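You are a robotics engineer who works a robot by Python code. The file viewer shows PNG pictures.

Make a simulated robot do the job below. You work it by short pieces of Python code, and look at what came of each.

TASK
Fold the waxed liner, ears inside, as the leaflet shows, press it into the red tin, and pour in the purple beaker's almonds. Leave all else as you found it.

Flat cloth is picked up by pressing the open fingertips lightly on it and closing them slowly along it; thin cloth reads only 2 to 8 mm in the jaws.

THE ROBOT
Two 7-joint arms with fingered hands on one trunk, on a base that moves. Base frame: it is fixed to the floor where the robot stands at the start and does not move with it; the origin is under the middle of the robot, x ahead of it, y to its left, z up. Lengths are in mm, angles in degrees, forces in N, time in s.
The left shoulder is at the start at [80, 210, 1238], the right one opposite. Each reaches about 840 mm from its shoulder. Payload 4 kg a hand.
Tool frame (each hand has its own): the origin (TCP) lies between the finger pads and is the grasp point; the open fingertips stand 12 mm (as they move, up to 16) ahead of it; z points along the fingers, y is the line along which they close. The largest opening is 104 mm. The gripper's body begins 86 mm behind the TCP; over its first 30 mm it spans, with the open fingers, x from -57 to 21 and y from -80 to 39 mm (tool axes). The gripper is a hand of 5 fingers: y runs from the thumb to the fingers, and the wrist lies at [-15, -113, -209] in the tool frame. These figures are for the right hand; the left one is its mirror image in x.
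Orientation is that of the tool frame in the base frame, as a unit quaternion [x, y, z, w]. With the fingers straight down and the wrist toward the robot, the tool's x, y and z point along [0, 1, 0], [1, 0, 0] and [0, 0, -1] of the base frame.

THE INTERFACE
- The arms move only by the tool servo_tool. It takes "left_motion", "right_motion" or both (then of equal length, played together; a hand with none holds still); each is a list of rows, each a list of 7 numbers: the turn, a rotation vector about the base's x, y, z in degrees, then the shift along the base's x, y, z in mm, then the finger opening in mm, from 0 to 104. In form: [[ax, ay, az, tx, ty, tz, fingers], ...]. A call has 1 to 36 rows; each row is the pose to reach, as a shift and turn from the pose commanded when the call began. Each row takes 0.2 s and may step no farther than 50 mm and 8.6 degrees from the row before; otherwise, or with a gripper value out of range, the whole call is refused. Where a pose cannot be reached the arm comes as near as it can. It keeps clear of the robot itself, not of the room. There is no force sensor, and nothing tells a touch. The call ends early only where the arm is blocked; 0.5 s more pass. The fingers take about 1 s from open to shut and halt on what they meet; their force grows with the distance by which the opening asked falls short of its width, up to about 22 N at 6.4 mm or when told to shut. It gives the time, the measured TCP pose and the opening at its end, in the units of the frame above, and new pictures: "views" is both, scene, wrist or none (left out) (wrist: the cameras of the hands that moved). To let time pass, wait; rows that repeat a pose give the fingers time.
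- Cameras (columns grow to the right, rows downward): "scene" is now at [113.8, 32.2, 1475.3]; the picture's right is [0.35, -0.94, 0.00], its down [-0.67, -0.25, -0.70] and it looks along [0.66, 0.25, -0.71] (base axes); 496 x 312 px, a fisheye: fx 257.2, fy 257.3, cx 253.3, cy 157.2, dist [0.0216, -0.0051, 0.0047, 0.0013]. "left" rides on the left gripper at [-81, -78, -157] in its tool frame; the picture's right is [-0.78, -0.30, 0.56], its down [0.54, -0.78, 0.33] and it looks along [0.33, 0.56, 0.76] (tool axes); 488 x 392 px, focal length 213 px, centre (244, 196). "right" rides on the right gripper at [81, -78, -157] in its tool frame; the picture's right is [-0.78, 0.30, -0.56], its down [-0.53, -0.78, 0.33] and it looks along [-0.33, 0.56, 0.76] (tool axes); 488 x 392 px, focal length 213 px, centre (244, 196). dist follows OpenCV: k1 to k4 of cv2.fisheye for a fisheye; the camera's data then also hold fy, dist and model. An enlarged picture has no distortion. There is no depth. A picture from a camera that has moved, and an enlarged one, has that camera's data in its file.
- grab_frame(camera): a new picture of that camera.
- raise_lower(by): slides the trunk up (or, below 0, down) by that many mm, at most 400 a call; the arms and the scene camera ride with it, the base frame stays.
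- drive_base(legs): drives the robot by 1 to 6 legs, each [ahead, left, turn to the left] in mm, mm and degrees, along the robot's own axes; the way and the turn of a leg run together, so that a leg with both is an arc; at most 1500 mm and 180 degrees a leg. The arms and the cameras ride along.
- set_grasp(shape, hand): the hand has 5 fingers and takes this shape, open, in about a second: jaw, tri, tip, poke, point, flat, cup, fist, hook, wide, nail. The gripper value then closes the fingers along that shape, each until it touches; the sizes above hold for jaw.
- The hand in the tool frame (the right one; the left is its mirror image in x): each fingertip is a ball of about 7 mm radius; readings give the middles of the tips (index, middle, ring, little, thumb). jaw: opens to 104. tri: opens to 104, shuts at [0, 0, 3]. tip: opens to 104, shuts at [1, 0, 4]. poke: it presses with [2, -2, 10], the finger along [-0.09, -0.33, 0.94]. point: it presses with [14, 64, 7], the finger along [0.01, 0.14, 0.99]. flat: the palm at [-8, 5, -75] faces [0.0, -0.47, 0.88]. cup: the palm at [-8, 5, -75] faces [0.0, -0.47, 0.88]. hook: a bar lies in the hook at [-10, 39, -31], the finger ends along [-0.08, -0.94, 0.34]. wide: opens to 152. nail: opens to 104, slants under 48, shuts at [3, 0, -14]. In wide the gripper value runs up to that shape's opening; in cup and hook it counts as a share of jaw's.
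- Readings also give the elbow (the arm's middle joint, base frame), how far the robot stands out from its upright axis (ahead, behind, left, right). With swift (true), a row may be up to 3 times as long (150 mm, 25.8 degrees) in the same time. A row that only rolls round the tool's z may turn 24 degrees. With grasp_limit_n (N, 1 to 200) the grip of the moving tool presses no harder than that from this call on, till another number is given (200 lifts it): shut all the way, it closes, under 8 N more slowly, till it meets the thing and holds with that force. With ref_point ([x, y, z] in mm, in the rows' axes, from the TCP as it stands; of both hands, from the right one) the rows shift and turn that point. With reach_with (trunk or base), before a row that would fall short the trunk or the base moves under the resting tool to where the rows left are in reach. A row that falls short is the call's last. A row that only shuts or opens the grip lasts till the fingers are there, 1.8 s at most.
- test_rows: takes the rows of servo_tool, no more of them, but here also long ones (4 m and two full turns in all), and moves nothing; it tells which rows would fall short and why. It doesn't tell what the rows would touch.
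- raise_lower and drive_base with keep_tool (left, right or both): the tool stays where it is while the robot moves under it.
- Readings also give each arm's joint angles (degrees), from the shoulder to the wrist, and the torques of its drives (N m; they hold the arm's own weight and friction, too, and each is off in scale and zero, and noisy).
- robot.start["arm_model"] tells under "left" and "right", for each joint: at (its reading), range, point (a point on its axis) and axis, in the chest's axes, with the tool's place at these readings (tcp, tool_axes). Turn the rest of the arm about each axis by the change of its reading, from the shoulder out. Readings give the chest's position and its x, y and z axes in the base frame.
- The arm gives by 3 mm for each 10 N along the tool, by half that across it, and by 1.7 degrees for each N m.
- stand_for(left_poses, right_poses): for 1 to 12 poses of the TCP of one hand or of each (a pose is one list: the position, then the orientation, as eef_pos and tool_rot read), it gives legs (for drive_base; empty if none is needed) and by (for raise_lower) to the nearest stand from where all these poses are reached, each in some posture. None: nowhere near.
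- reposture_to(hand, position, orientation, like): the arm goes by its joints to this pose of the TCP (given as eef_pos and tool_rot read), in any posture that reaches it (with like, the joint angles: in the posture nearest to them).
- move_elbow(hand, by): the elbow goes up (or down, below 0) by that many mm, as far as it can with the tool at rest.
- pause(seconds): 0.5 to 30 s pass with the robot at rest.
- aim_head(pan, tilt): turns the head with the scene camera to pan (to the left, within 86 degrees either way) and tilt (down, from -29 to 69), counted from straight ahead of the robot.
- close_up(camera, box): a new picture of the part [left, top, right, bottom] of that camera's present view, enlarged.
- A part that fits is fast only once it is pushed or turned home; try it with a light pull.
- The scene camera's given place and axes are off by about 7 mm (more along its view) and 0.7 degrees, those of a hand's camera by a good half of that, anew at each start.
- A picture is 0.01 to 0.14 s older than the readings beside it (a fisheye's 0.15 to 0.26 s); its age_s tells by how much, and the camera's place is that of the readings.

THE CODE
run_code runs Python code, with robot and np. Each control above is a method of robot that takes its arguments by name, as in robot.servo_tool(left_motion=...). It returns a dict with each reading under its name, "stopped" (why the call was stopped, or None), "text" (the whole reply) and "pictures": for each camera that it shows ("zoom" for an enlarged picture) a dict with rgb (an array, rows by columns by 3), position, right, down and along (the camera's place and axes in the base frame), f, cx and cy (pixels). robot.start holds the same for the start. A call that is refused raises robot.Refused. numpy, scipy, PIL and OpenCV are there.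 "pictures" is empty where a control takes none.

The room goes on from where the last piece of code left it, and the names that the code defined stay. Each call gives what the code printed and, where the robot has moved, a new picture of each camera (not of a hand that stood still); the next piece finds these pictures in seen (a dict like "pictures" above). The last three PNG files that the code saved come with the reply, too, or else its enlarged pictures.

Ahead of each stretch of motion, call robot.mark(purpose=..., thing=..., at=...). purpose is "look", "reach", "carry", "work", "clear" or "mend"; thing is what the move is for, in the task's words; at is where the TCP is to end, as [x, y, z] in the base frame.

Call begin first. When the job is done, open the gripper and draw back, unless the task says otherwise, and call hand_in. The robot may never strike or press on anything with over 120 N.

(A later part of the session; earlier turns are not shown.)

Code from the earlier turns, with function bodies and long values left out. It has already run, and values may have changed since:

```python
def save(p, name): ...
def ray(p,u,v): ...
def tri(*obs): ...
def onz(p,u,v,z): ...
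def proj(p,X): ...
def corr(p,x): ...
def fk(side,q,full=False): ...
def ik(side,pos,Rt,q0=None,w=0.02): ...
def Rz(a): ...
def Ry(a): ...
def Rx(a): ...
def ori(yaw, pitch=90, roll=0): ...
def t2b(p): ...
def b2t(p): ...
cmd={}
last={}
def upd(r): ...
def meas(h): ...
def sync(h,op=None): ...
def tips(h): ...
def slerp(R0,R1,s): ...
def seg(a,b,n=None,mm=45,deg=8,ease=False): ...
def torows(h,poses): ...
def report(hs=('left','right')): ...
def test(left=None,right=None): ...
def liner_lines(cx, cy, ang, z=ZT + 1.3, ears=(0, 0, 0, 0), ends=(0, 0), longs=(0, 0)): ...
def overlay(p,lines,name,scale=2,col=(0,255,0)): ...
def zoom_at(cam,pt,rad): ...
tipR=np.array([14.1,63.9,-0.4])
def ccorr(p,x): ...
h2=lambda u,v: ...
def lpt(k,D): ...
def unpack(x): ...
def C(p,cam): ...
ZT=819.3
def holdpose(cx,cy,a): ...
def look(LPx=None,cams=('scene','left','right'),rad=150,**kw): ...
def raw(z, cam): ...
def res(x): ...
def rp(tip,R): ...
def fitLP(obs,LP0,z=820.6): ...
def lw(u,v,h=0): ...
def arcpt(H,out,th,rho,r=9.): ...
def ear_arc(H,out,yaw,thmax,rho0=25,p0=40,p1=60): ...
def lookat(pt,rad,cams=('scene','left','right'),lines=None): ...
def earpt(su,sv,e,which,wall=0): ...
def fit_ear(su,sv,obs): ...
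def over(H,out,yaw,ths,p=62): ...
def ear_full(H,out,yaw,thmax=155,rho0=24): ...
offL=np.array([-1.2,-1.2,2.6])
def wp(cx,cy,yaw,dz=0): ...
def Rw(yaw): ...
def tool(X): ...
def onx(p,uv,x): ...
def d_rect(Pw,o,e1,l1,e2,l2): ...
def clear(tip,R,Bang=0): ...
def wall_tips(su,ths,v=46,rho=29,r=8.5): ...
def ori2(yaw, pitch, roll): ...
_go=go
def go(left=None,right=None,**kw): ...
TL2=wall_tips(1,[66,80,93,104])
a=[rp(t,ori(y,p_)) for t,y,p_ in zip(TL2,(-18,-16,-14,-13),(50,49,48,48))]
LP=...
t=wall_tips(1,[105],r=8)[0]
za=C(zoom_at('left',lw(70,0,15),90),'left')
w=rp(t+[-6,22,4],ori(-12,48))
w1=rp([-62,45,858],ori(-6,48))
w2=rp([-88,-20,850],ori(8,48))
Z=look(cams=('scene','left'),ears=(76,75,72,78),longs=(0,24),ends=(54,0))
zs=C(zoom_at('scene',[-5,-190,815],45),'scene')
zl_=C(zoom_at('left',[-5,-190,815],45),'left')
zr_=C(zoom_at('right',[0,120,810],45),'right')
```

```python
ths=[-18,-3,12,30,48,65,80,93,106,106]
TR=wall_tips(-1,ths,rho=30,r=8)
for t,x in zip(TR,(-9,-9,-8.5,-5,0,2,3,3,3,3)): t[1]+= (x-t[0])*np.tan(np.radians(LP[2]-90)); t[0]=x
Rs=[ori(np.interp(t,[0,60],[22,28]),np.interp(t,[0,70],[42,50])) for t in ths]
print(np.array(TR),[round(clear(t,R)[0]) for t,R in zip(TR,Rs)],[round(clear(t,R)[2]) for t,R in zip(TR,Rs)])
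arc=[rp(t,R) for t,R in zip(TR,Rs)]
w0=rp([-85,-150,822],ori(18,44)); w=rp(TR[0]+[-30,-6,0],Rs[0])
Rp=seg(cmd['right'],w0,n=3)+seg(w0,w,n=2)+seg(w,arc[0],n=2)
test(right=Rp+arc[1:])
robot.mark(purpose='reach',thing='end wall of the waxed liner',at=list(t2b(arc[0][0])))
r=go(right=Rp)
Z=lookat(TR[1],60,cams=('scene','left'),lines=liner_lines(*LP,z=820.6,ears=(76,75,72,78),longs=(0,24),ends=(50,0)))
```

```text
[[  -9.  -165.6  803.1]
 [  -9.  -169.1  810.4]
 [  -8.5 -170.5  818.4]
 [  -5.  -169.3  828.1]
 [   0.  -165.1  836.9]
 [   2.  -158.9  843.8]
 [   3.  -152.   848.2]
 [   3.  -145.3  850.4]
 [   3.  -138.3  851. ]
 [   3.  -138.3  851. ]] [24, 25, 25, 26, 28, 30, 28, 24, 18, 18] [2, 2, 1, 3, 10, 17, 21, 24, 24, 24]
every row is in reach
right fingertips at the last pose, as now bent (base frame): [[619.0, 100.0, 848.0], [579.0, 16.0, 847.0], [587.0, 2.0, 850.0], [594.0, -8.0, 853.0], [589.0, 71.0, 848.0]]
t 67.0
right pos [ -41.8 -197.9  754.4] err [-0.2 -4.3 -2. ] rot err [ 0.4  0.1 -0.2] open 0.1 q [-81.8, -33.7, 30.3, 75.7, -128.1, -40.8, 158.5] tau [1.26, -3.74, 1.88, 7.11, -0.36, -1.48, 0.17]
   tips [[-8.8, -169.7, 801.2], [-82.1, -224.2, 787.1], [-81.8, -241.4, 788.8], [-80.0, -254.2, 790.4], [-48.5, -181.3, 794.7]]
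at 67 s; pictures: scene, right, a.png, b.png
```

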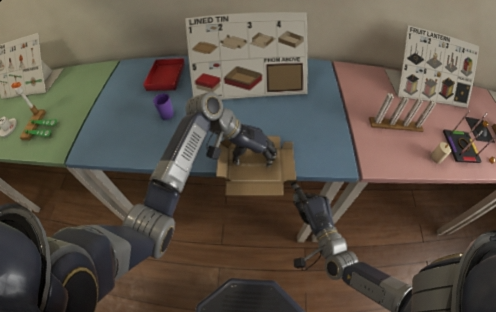

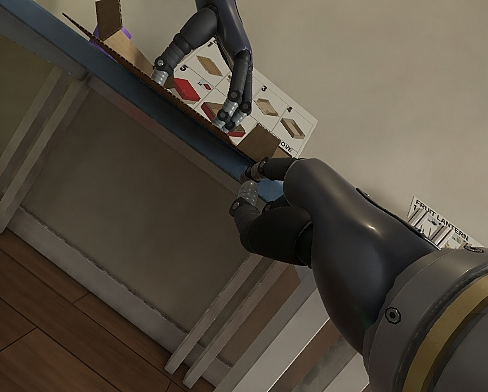

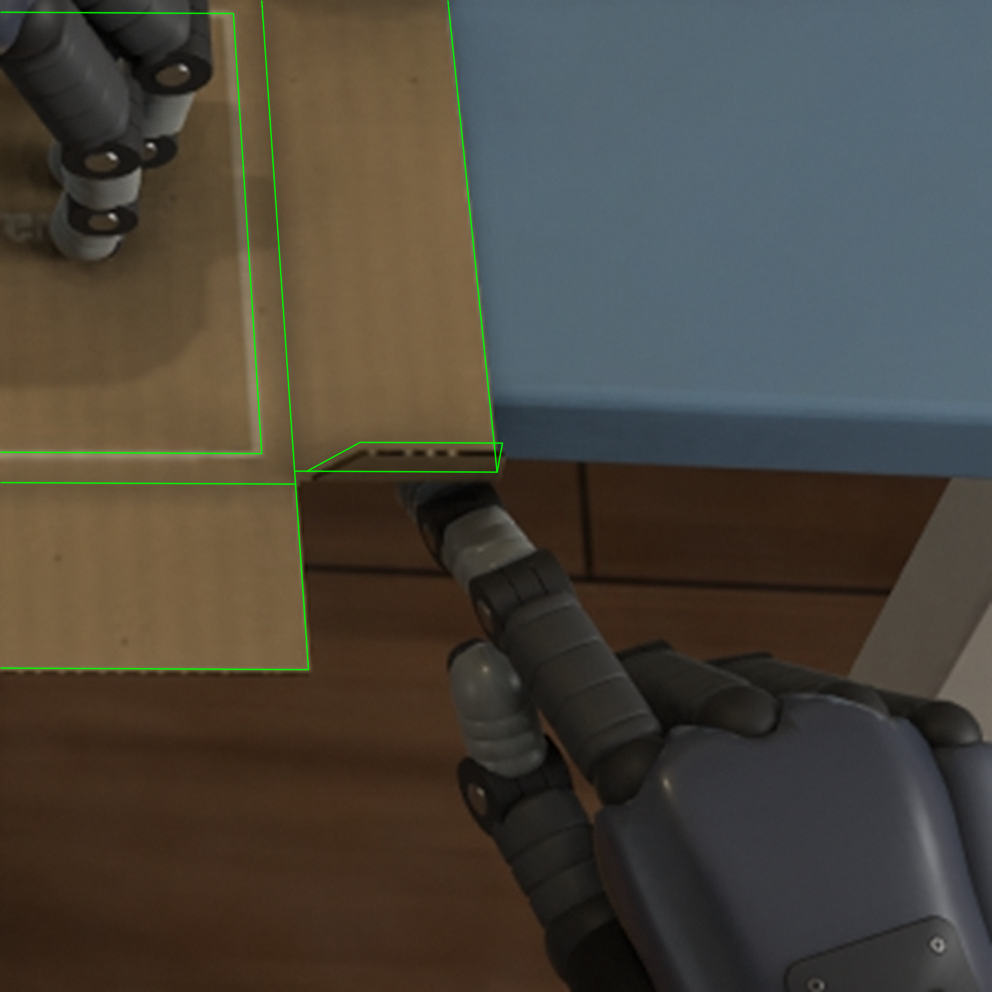

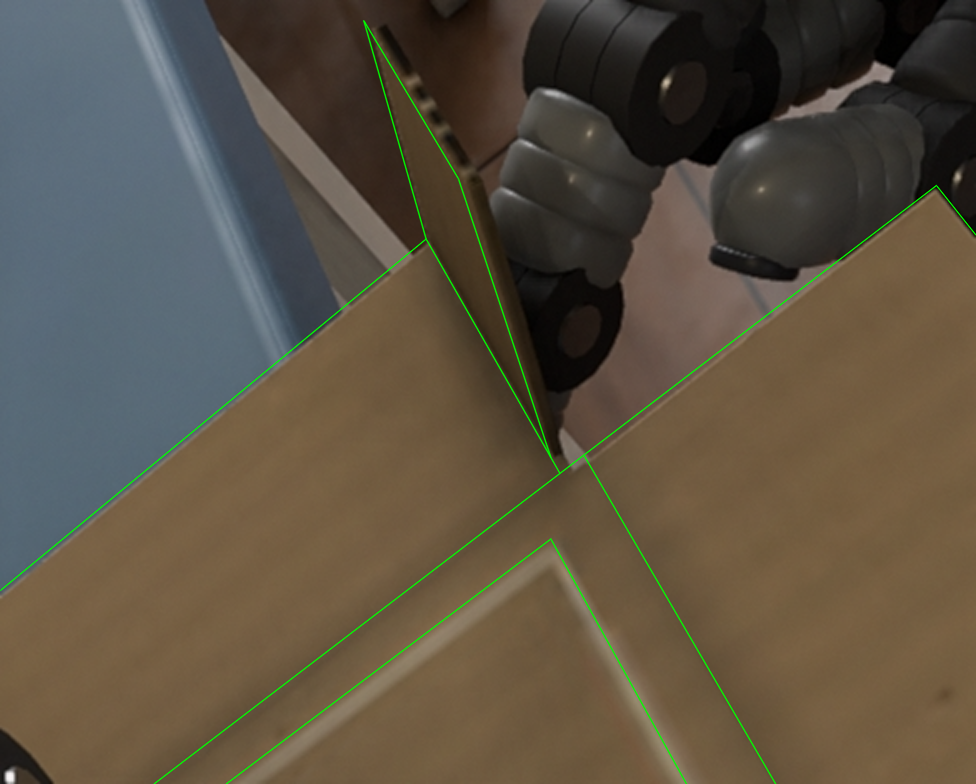

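```python
offR=np.array([-0.8,-3.5,-1.6])
arc=[rp(t,R) for t,R in zip(TR,Rs)]
robot.mark(purpose='work',thing='end wall of the waxed liner',at=list(t2b(arc[-1][0])))
r=go(right=arc[1:]); print(TR[-1]); report(['left'])
Z=look(cams=('scene','left','right'),ears=(76,75,72,78),longs=(0,24),ends=(50,104))
```

```text
t 69.3
right pos [ -33.7 -172.8  810.5] err [-1.1 -2.7 -0.8] rot err [ 0.5 -0.  -0.7] open 0.1 q [-76.6, -36.3, 35.9, 94.2, -120.7, -14.8, 146.5] tau [-0.13, -1.5, 1.3, 9.29, -0.34, -0.98, 0.09]
   tips [[3.6, -140.2, 851.7], [-66.9, -200.7, 849.3], [-64.6, -217.6, 851.8], [-61.4, -230.1, 853.8], [-37.0, -154.5, 850.5]]
[   3.  -138.3  851. ]
left pos [ 35.5 -50.3 832. ] err [-0.5 -1.   4.7] rot err [-0.2 -0.3 -0.1] open 79.3 q [-0.1, 33.8, -16.9, 66.1, 44.4, -85.5, -70.3] tau [-0.2, 6.89, -0.06, 4.22, 0.6, 0.03, -0.07]
   tips [[32.5, -96.7, 828.1], [49.2, -96.1, 829.7], [65.6, -97.0, 832.4], [80.3, -94.9, 847.0], [33.0, -3.7, 829.1]]
at 69 s; pictures: scene, right, a.png, b.png, c.png
```

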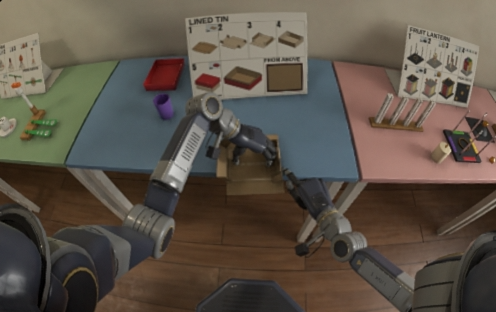

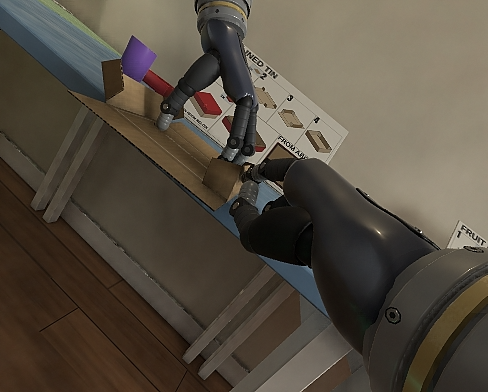

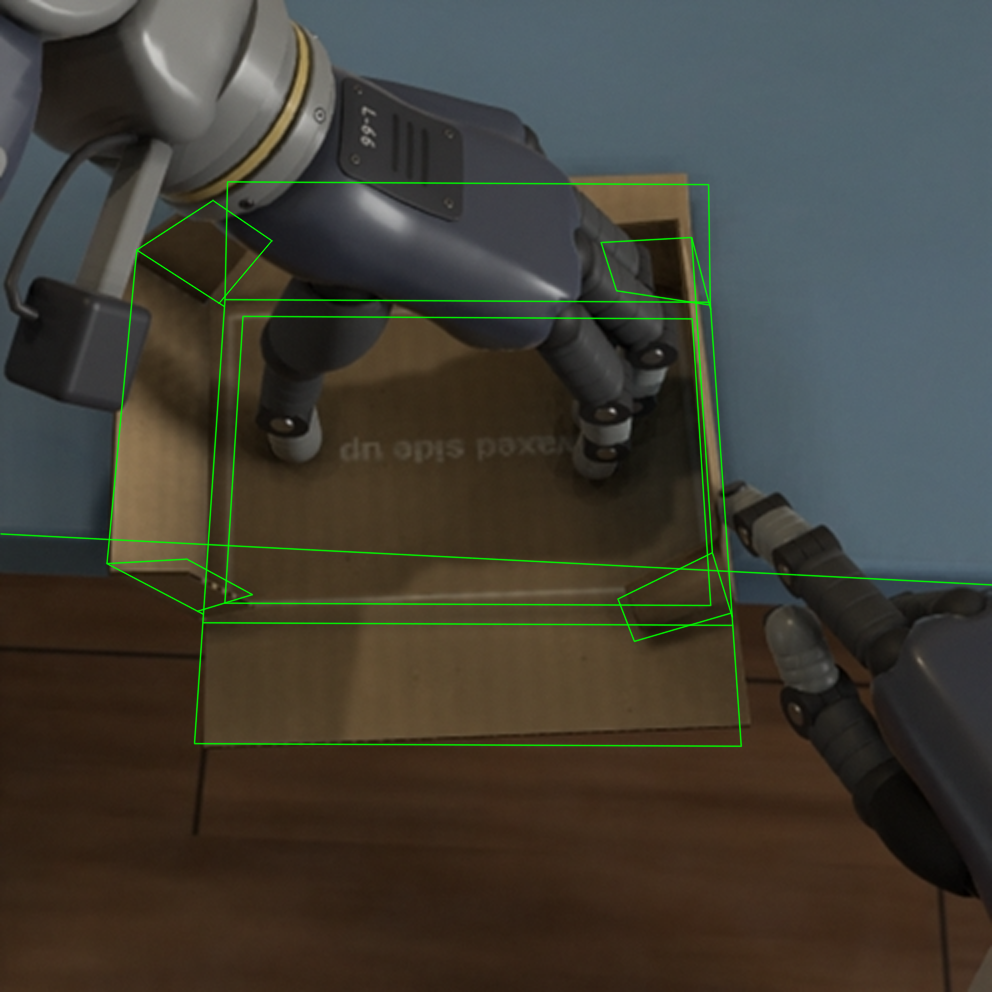

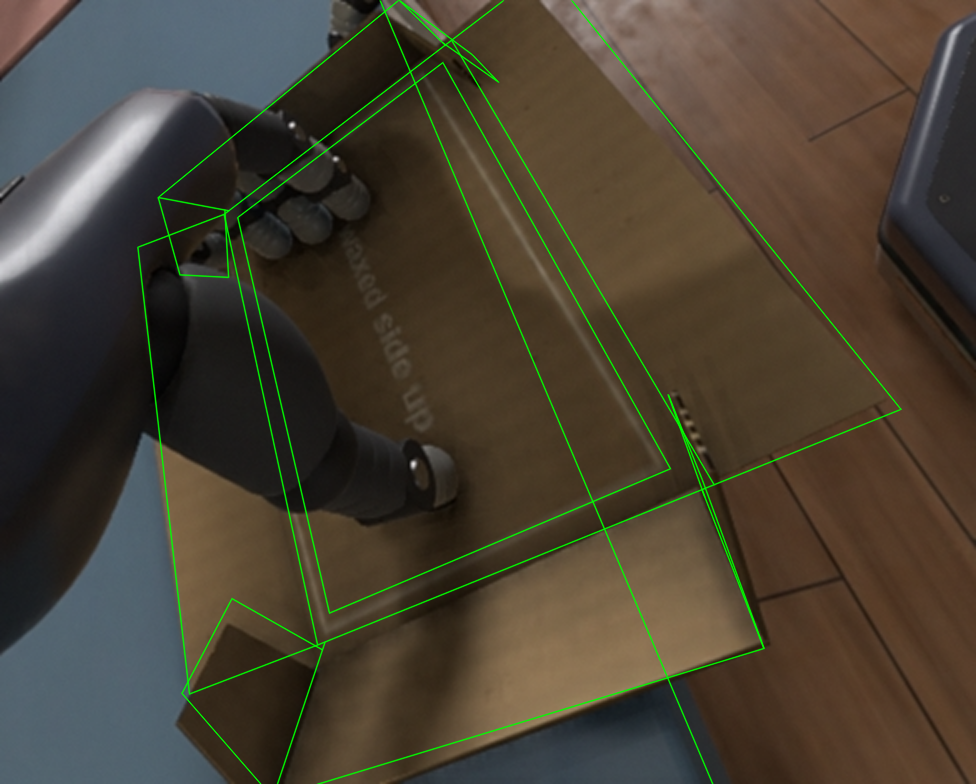

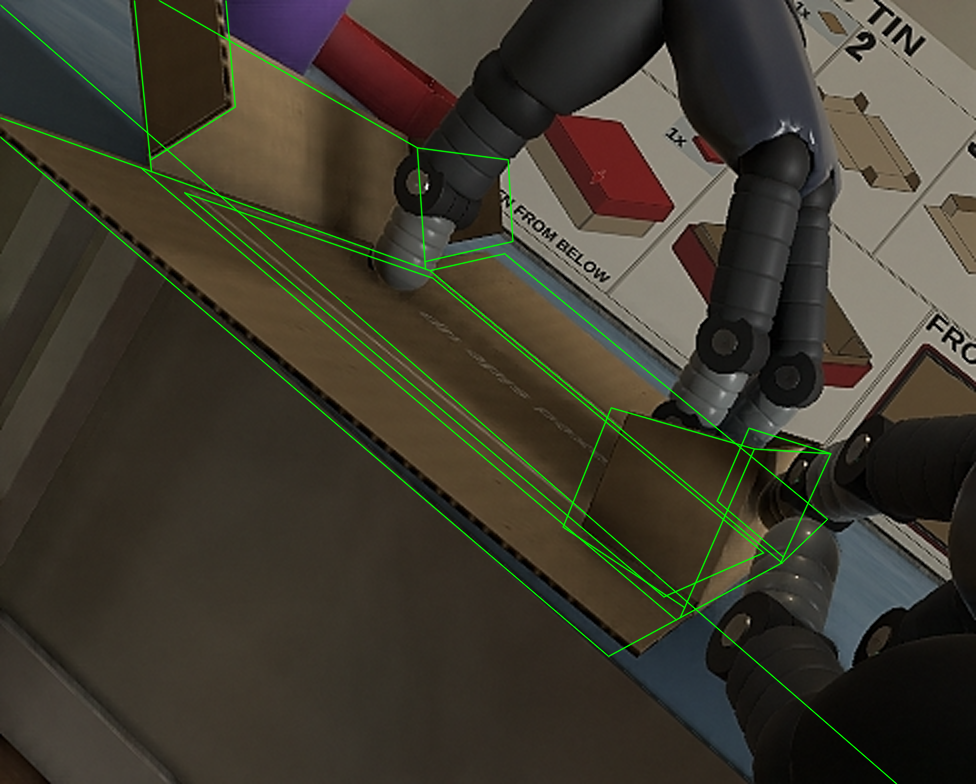

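```python
t=TR[-1]
w=rp(t+[-8,-24,4],Rs[-1]); w1=rp([-55,-160,852],ori(24,48)); w2=rp([-92,-105,830],ori(18,45))
offR=np.array([-1.,-2,-1])
w3=rp([-88,-62,803],ori(14,42))
robot.mark(purpose='reach',thing='long wall of the waxed liner',at=list(t2b(w3[0])))
Lp=[[cmd['left'][0]+[0,0,-1.8],cmd['left'][1],80.]]
r=go(right=[w]+seg(w,w1,n=2)+seg(w1,w2,n=2)+seg(w2,w3,n=2))
LP=[39,-54,95.6]
Z=look(cams=('scene','left'),ears=(76,75,72,78),longs=(0,24),ends=(50,50))
```

```text
t 72.0
right pos [-125.7  -84.9  754.4] err [-0.9 -1.  -1.8] rot err [ 0.1 -0.2  0. ] open 0.1 q [-50.6, -21.9, -9.6, 76.4, -117.2, -53.8, 130.9] tau [1.0, 0.88, 0.26, 8.04, -0.89, -1.19, 0.2]
   tips [[-88.3, -61.2, 800.8], [-169.4, -105.3, 787.0], [-171.3, -122.4, 788.8], [-171.3, -135.3, 790.6], [-130.2, -67.4, 794.6]]
at 72 s; pictures: scene, right, a.png, b.png
```

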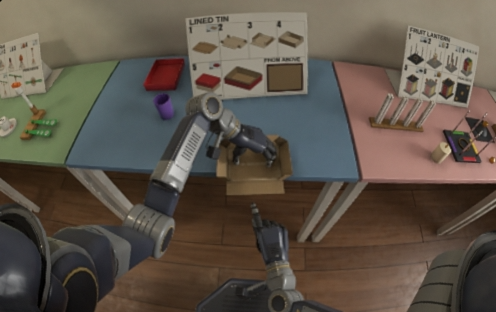

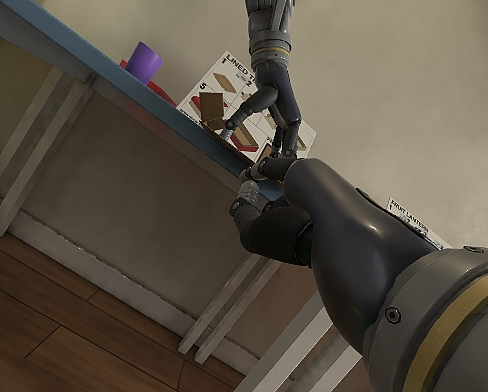

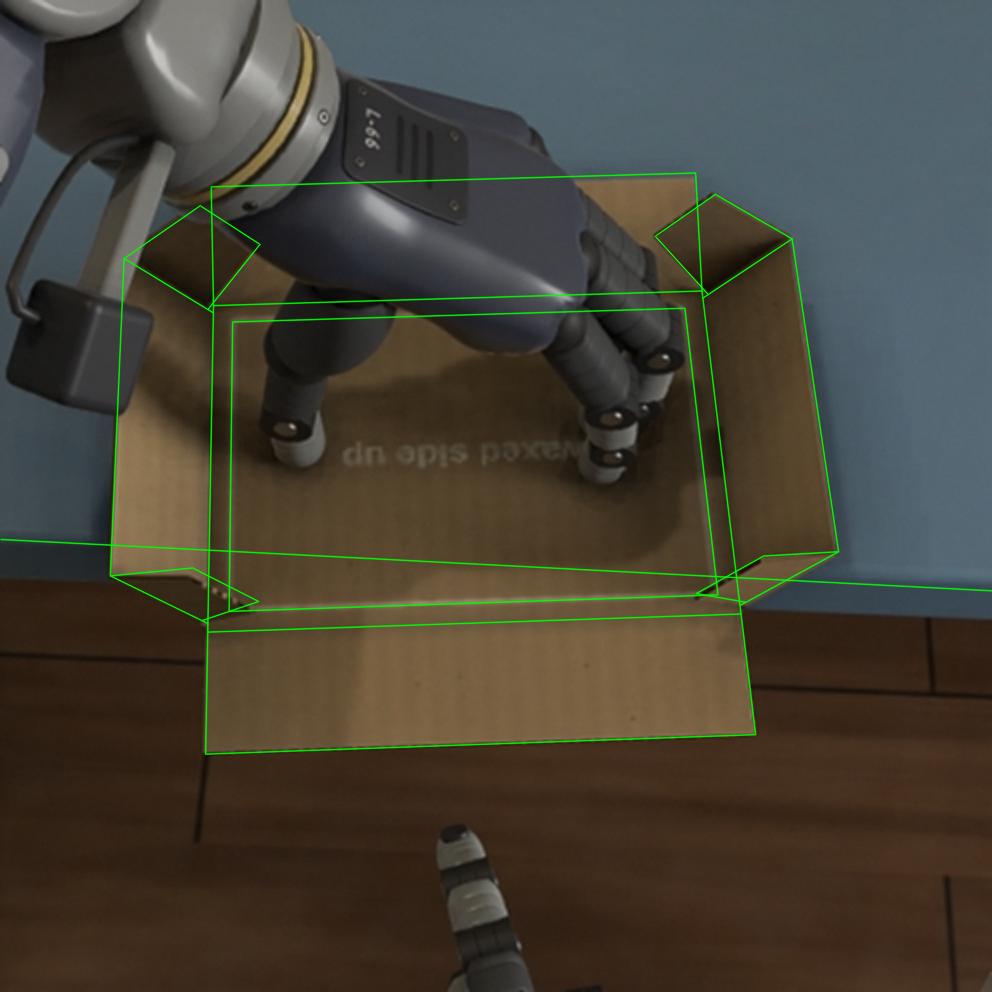

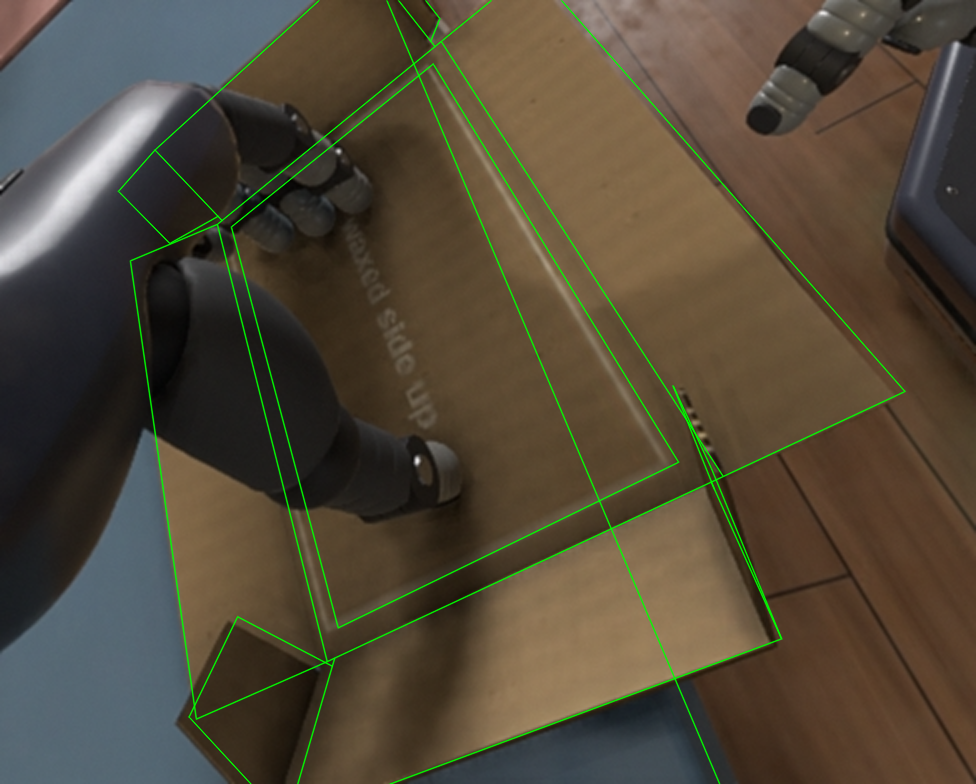

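```python
out=Rz(LP[2])@np.array([0,1,0]); H=lw(6,60.4,-0.6)
ths=[-10,10,30,50,70,88,101,112,112]
arc=[rp(arcpt(H,out,t,np.interp(t,[0,60],[33,31]),r=np.interp(t,[80,110],[9,8.5])),ori(14,np.interp(t,[0,100],[42,52]))) for t in ths]
robot.mark(purpose='work',thing='long wall of the waxed liner',at=list(t2b(arc[-1][0])))
Rp=seg(cmd['right'],arc[0],n=2)+arc[1:]
r=go(left=[[cmd['left'][0]+[0,0,-1.8],cmd['left'][1],80.]],right=Rp)
Z=look(cams=('scene','left','right'),ears=(110,75,110,78),longs=(112,24),ends=(46,46))
```

```text
t 74.5
left pos [ 35.6 -50.2 832.4] err [-0.4 -0.9  6.9] rot err [-0.2 -0.4 -0.2] open 79.5 q [-0.1, 33.8, -16.9, 65.9, 44.4, -85.4, -70.4] tau [0.16, 6.1, -0.14, 3.67, 0.25, -0.08, -0.07]
   tips [[32.4, -96.6, 828.5], [49.1, -96.3, 830.1], [65.6, -96.9, 832.9], [80.2, -94.9, 847.5], [33.6, -2.8, 830.1]]
right pos [-63.3 -79.4 811.8] err [-1.1 -2.  -1.5] rot err [ 0.3 -0.5 -0.2] open 0.1 q [-36.5, -19.8, -7.6, 94.7, -89.7, -29.5, 95.1] tau [1.56, 3.29, 0.34, 9.11, -0.78, -0.44, 0.19]
   tips [[-17.5, -53.6, 853.6], [-101.0, -98.2, 851.9], [-102.7, -115.2, 854.6], [-102.4, -128.0, 856.8], [-61.1, -60.3, 851.5]]
at 74 s; pictures: scene, right, a.png, b.png, c.png
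```

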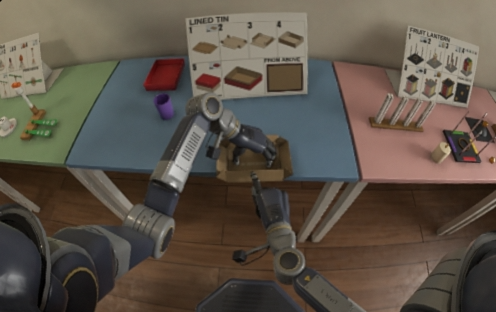

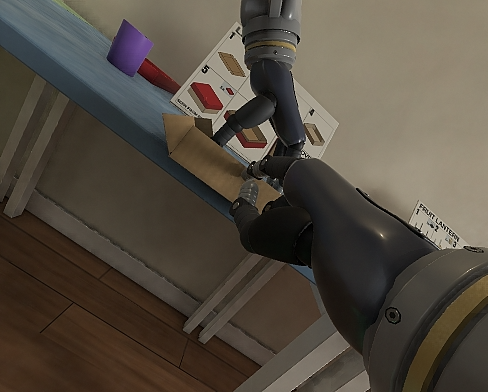

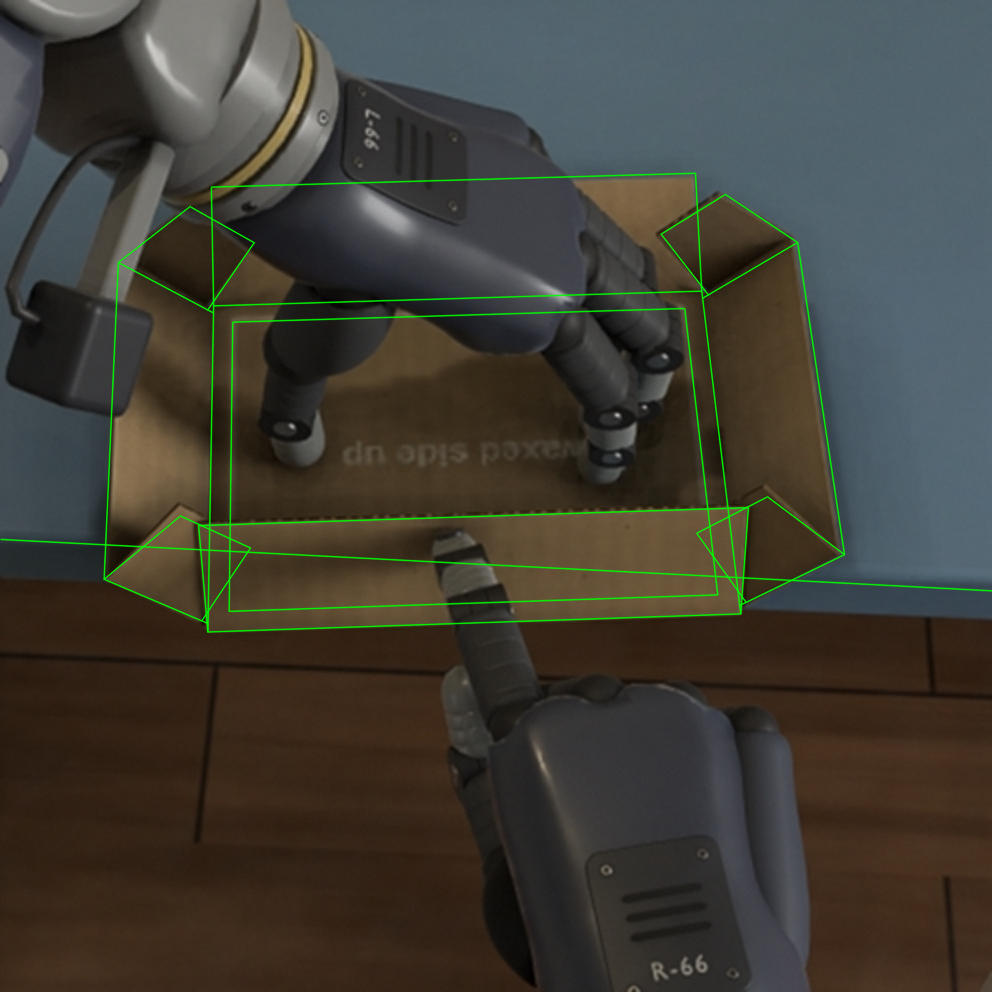

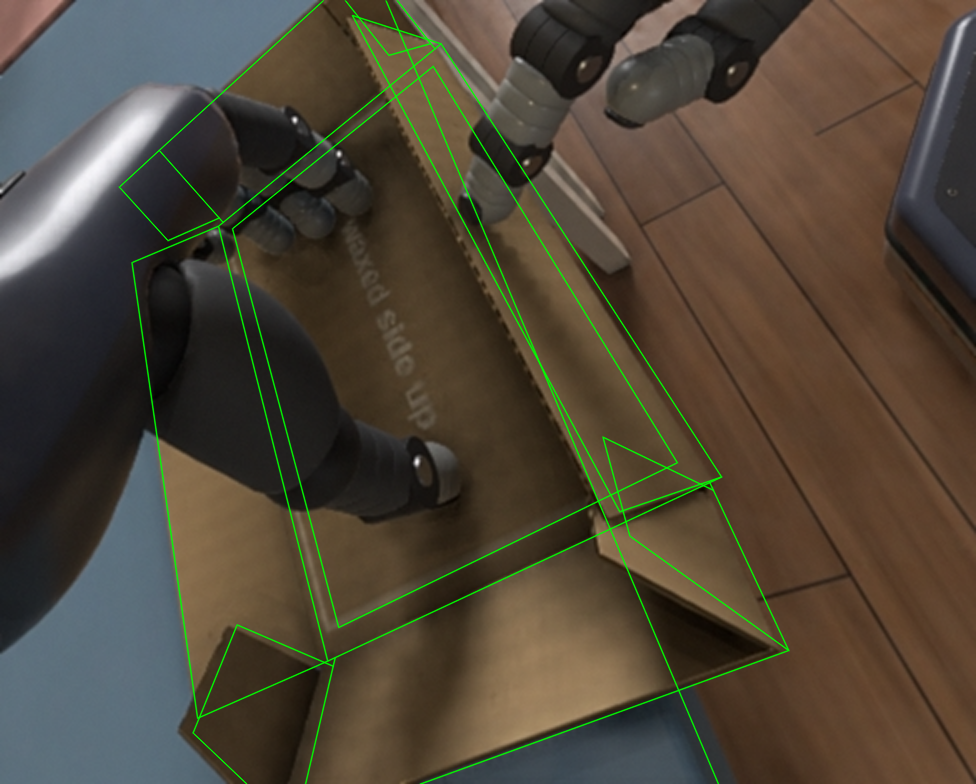

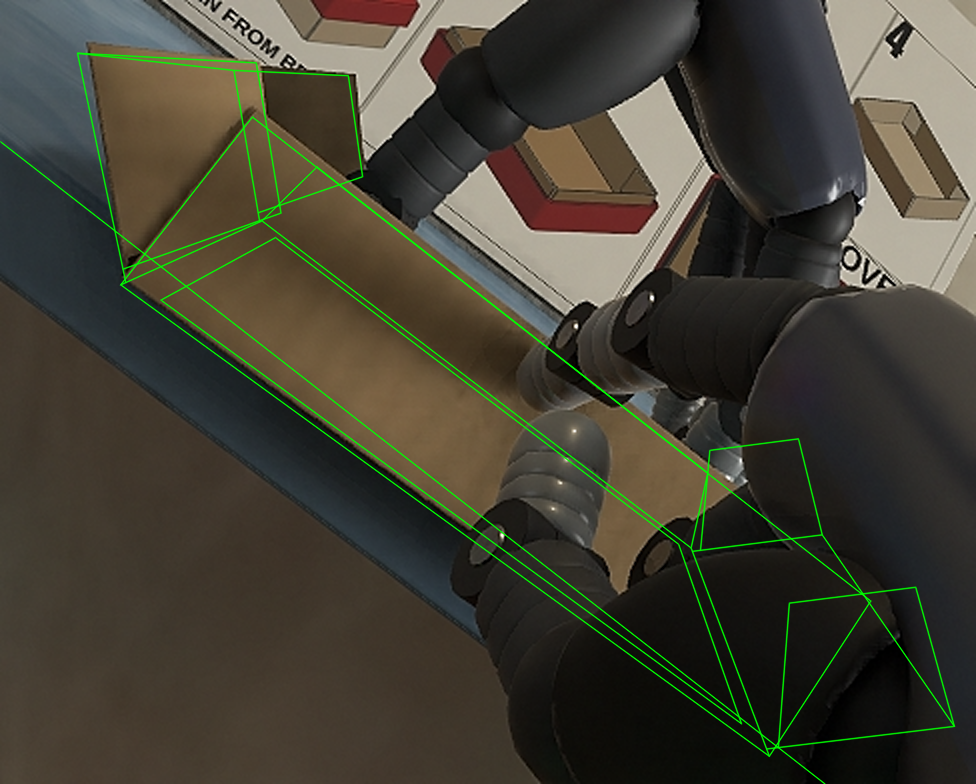

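```python
rel=[rp(arcpt(H,out,t,32,r=10),ori(14,52)) for t in (88,62)]+[rp([-75,-75,852],ori(16,52))]
park=rp([-110,-275,950],ori(35,50))
robot.mark(purpose='clear',thing='long wall of the waxed liner',at=list(t2b(park[0])))
r=go(right=rel)
yA=LP[2]-90
def thumbpose(vt,zt,pitch,op,ztip=4.4,u=-3):
    R=ori(yA,pitch); return [lw(u,vt,0)*[1,1,0]+[0,0,zt]-R@np.array([0,-(op/2+7.2),ztip])-offL,R,float(op)]
offL=np.array([-0.8,-0.5,1.5])
p0,R0,_=cmd['left']
w0=[p0+[0,0,22],R0,80.]
w1=thumbpose(-14,856,87.5,82); 
wm=[(w0[0]+w1[0])/2+[-12,0,8],ori(-40,89),80.]
Lp=[w0]+seg(w0,wm,n=6)+seg(wm,w1,n=6)
Rp=seg(cmd['right'],park,n=8,ease=True)
test(left=Lp+[thumbpose(-14,827,87.5,82),thumbpose(-14,827,62,34)],right=Rp+[Rp[-1]]*(len(Lp)+2-len(Rp)))
robot.mark(purpose='reach',thing='long wall of the waxed liner',at=list(t2b(thumbpose(-14,829,87.5,82)[0])))
r=go(left=Lp,right=Rp); print(last['left_fingertips'])
Z=look(cams=('scene','left','right'),ears=(80,75,78,78),longs=(58,24),ends=(50,50))
```

```text
t 75.6
right pos [-120.5 -100.5  811. ] err [-2.2 -0.2 -2.3] rot err [ 0.3 -0.2 -0.6] open 96.1 q [-40.7, -30.6, -8.0, 100.2, -98.3, -32.4, 104.6] tau [2.24, 0.17, 0.37, 8.94, -0.59, -0.46, 0.09]
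   tips [[-76.4, -73.8, 850.7], [-157.5, -120.5, 851.2], [-158.7, -137.5, 854.0], [-158.0, -150.3, 856.2], [-118.7, -81.5, 850.7]]
right hand would fall short: row 6, 7, 8, 9, 10, 11, 12, 13, 14, 15 (row 6: joint 2, 7 at its end (1 is at the shoulder); short by 14.0 mm and 1.0 degrees; another posture of the arm reaches the last pose; with reach_with the robot looks for a place from which the rows are in reach)
left fingertips at the last pose, as now bent (base frame): [[692.0, 220.0, 860.0], [684.0, 235.0, 861.0], [677.0, 249.0, 864.0], [663.0, 260.0, 876.0], [616.0, 188.0, 817.0]]
right fingertips at the last pose, as now bent (base frame): [[565.0, -68.0, 948.0], [536.0, -156.0, 946.0], [545.0, -170.0, 949.0], [553.0, -178.0, 952.0], [538.0, -101.0, 947.0]]
t 78.1
left pos [ 52.1 -49.7 861.4] err [-49.7   0.7   0.4] rot err [  0.5   1.6 -53.6] open 81.2 q [-4.0, 25.3, -14.2, 83.6, 24.5, -74.6, -28.8] tau [0.3, 8.47, 0.33, 6.42, 0.57, 0.82, -0.03]
   tips [[79.4, -88.6, 857.7], [91.4, -77.3, 858.9], [104.8, -66.9, 862.2], [114.9, -55.9, 876.6], [19.8, -14.1, 858.0]]
right pos [-134.8 -259.1  878.5] err [  6.   53.4 -31.1] rot err [ 0.2  0.4 -5.5] open 96.1 q [-63.6, -66.7, 25.6, 113.2, -140.5, -24.2, 172.5] tau [0.98, -8.89, 2.51, 7.85, 0.02, -1.65, 0.17]
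   tips [[-99.3, -223.0, 919.5], [-166.6, -288.0, 917.7], [-163.7, -304.8, 920.2], [-160.0, -317.1, 922.3], [-138.5, -240.7, 918.4]]
!!! right hand out of reach, approached as far as the arm can: row 6 (row 6: joint 2, 7 at its end (1 is at the shoulder); short by 14.0 mm and 1.0 degrees)
[[-5.7, 47.1, 4.4], [10.8, 46.8, 3.2], [27.7, 48.1, -0.1], [42.5, 46.8, -14.6], [-0.2, -48.1, 2.7]]
at 78 s; pictures: scene, right, left, a.png, b.png, c.png
```

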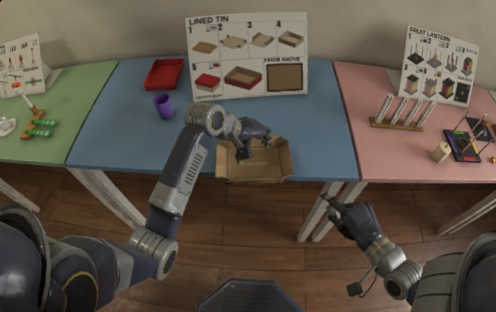

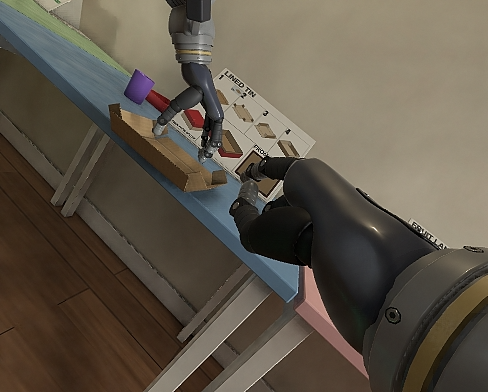

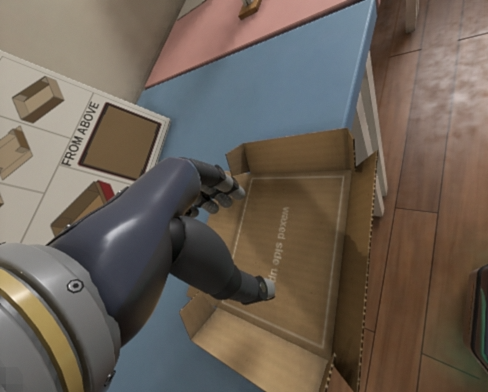

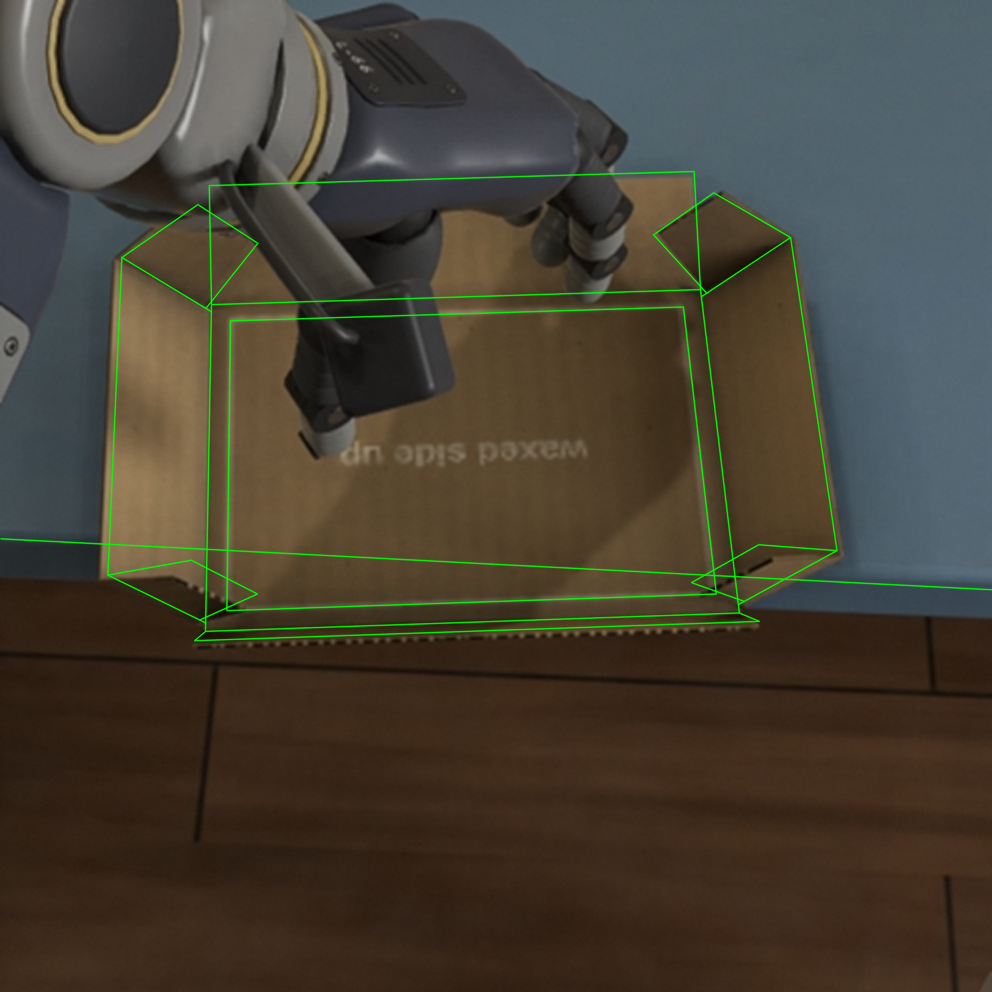

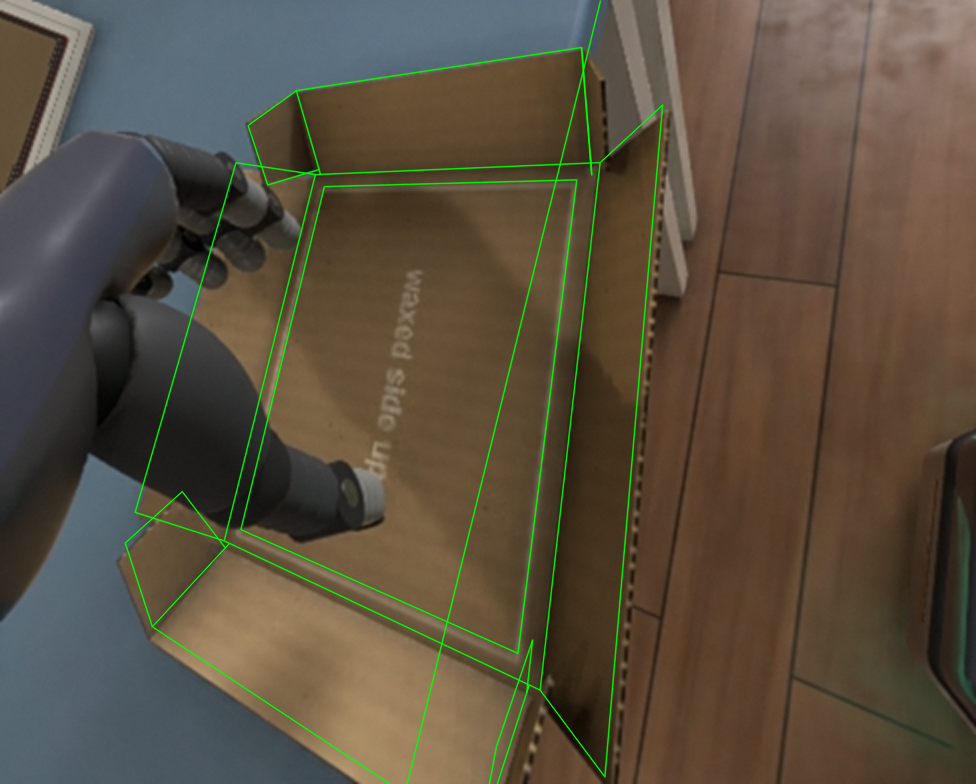

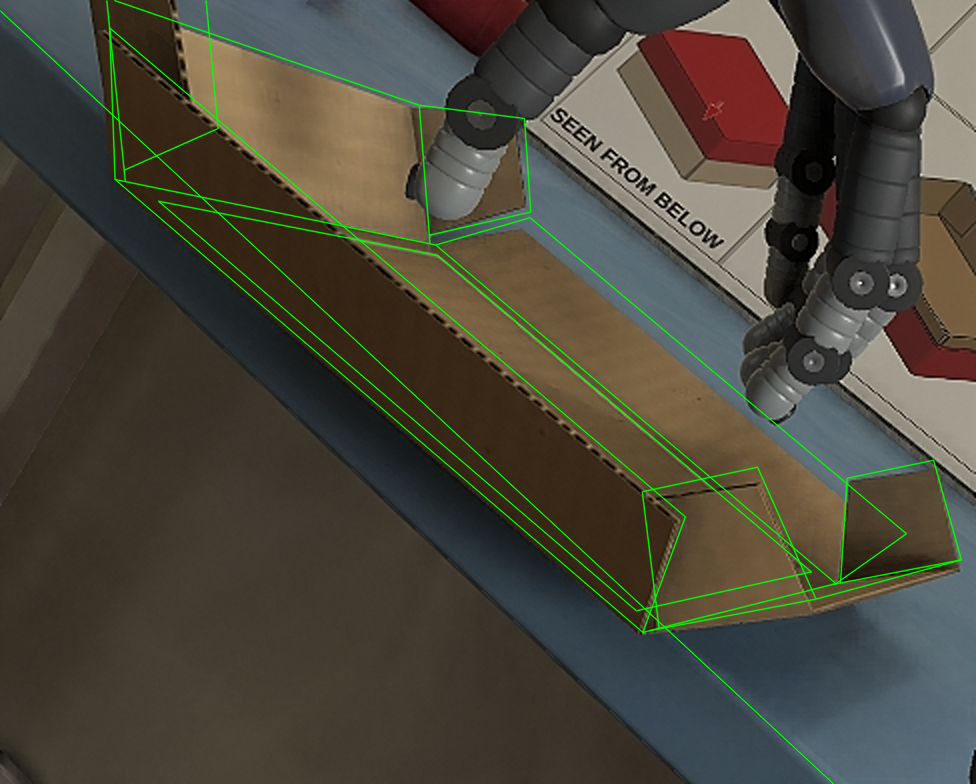

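```python
def resync(h,op,off):
    p,R=meas(h); cmd[h]=[p-off,R,op]
print(Lp[5][0],meas('left')[0]); cmd['left']=Lp[5]; resync('right',0.,offR)
def test(left=None,right=None,show=True):
    a={h+'_motion':torows(h,v) for h,v in (('left',left),('right',right)) if v}
    r=robot.test_rows(**a); ok='every row is in reach' in r['text']
    if show or not ok: print(r['text'].split('\n')[0])
    return ok
LP=fitLP([(Z['scene'],dict(pr_nearR=(229,318),pr_nearL=(681,307),pr_farR=(226,607))),(Z['left'],dict(pr_nearL=(319,190),pr_farL=(572,184),pr_farR=(519,664),pr_nearR=(240,537)))],LP)
yA=LP[2]-90
w1=thumbpose(-15,850,87.5,84)
Lp2=seg(cmd['left'],w1,n=7)
assert test(left=Lp2+[thumbpose(-14,827,87.5,82),thumbpose(-14,827,62,34)])
r=go(left=Lp2); print(last['left_fingertips'])
Z=look(cams=('scene','left','right'),ears=(72,72,72,72),longs=(56,23),ends=(46,46))
```

```text
[ 53.4 -49.8 859.8] [ 52.1 -49.7 861.4]
LP [ 39.1 -52.3  95.7] rms 1.63
every row is in reach
t 80.0
left pos [102.7 -48.6 856. ] err [-1.2 -0.1  1. ] rot err [ 0.  -0.2  0. ] open 85.3 q [-17.7, 29.4, -14.1, 75.8, -16.9, -72.6, 38.2] tau [-0.05, 9.24, -0.24, 6.81, -0.39, 0.72, -0.01]
   tips [[152.2, -49.1, 854.6], [149.5, -32.8, 854.7], [149.7, -16.8, 857.7], [144.0, -2.4, 872.7], [52.3, -52.4, 850.5]]
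[[-5.4, 49.1, 3.7], [11.1, 48.0, 3.5], [27.0, 50.0, 0.6], [41.9, 46.4, -14.5], [1.2, -50.7, 3.1]]
at 80 s; pictures: scene, left, a.png, b.png, c.png
```

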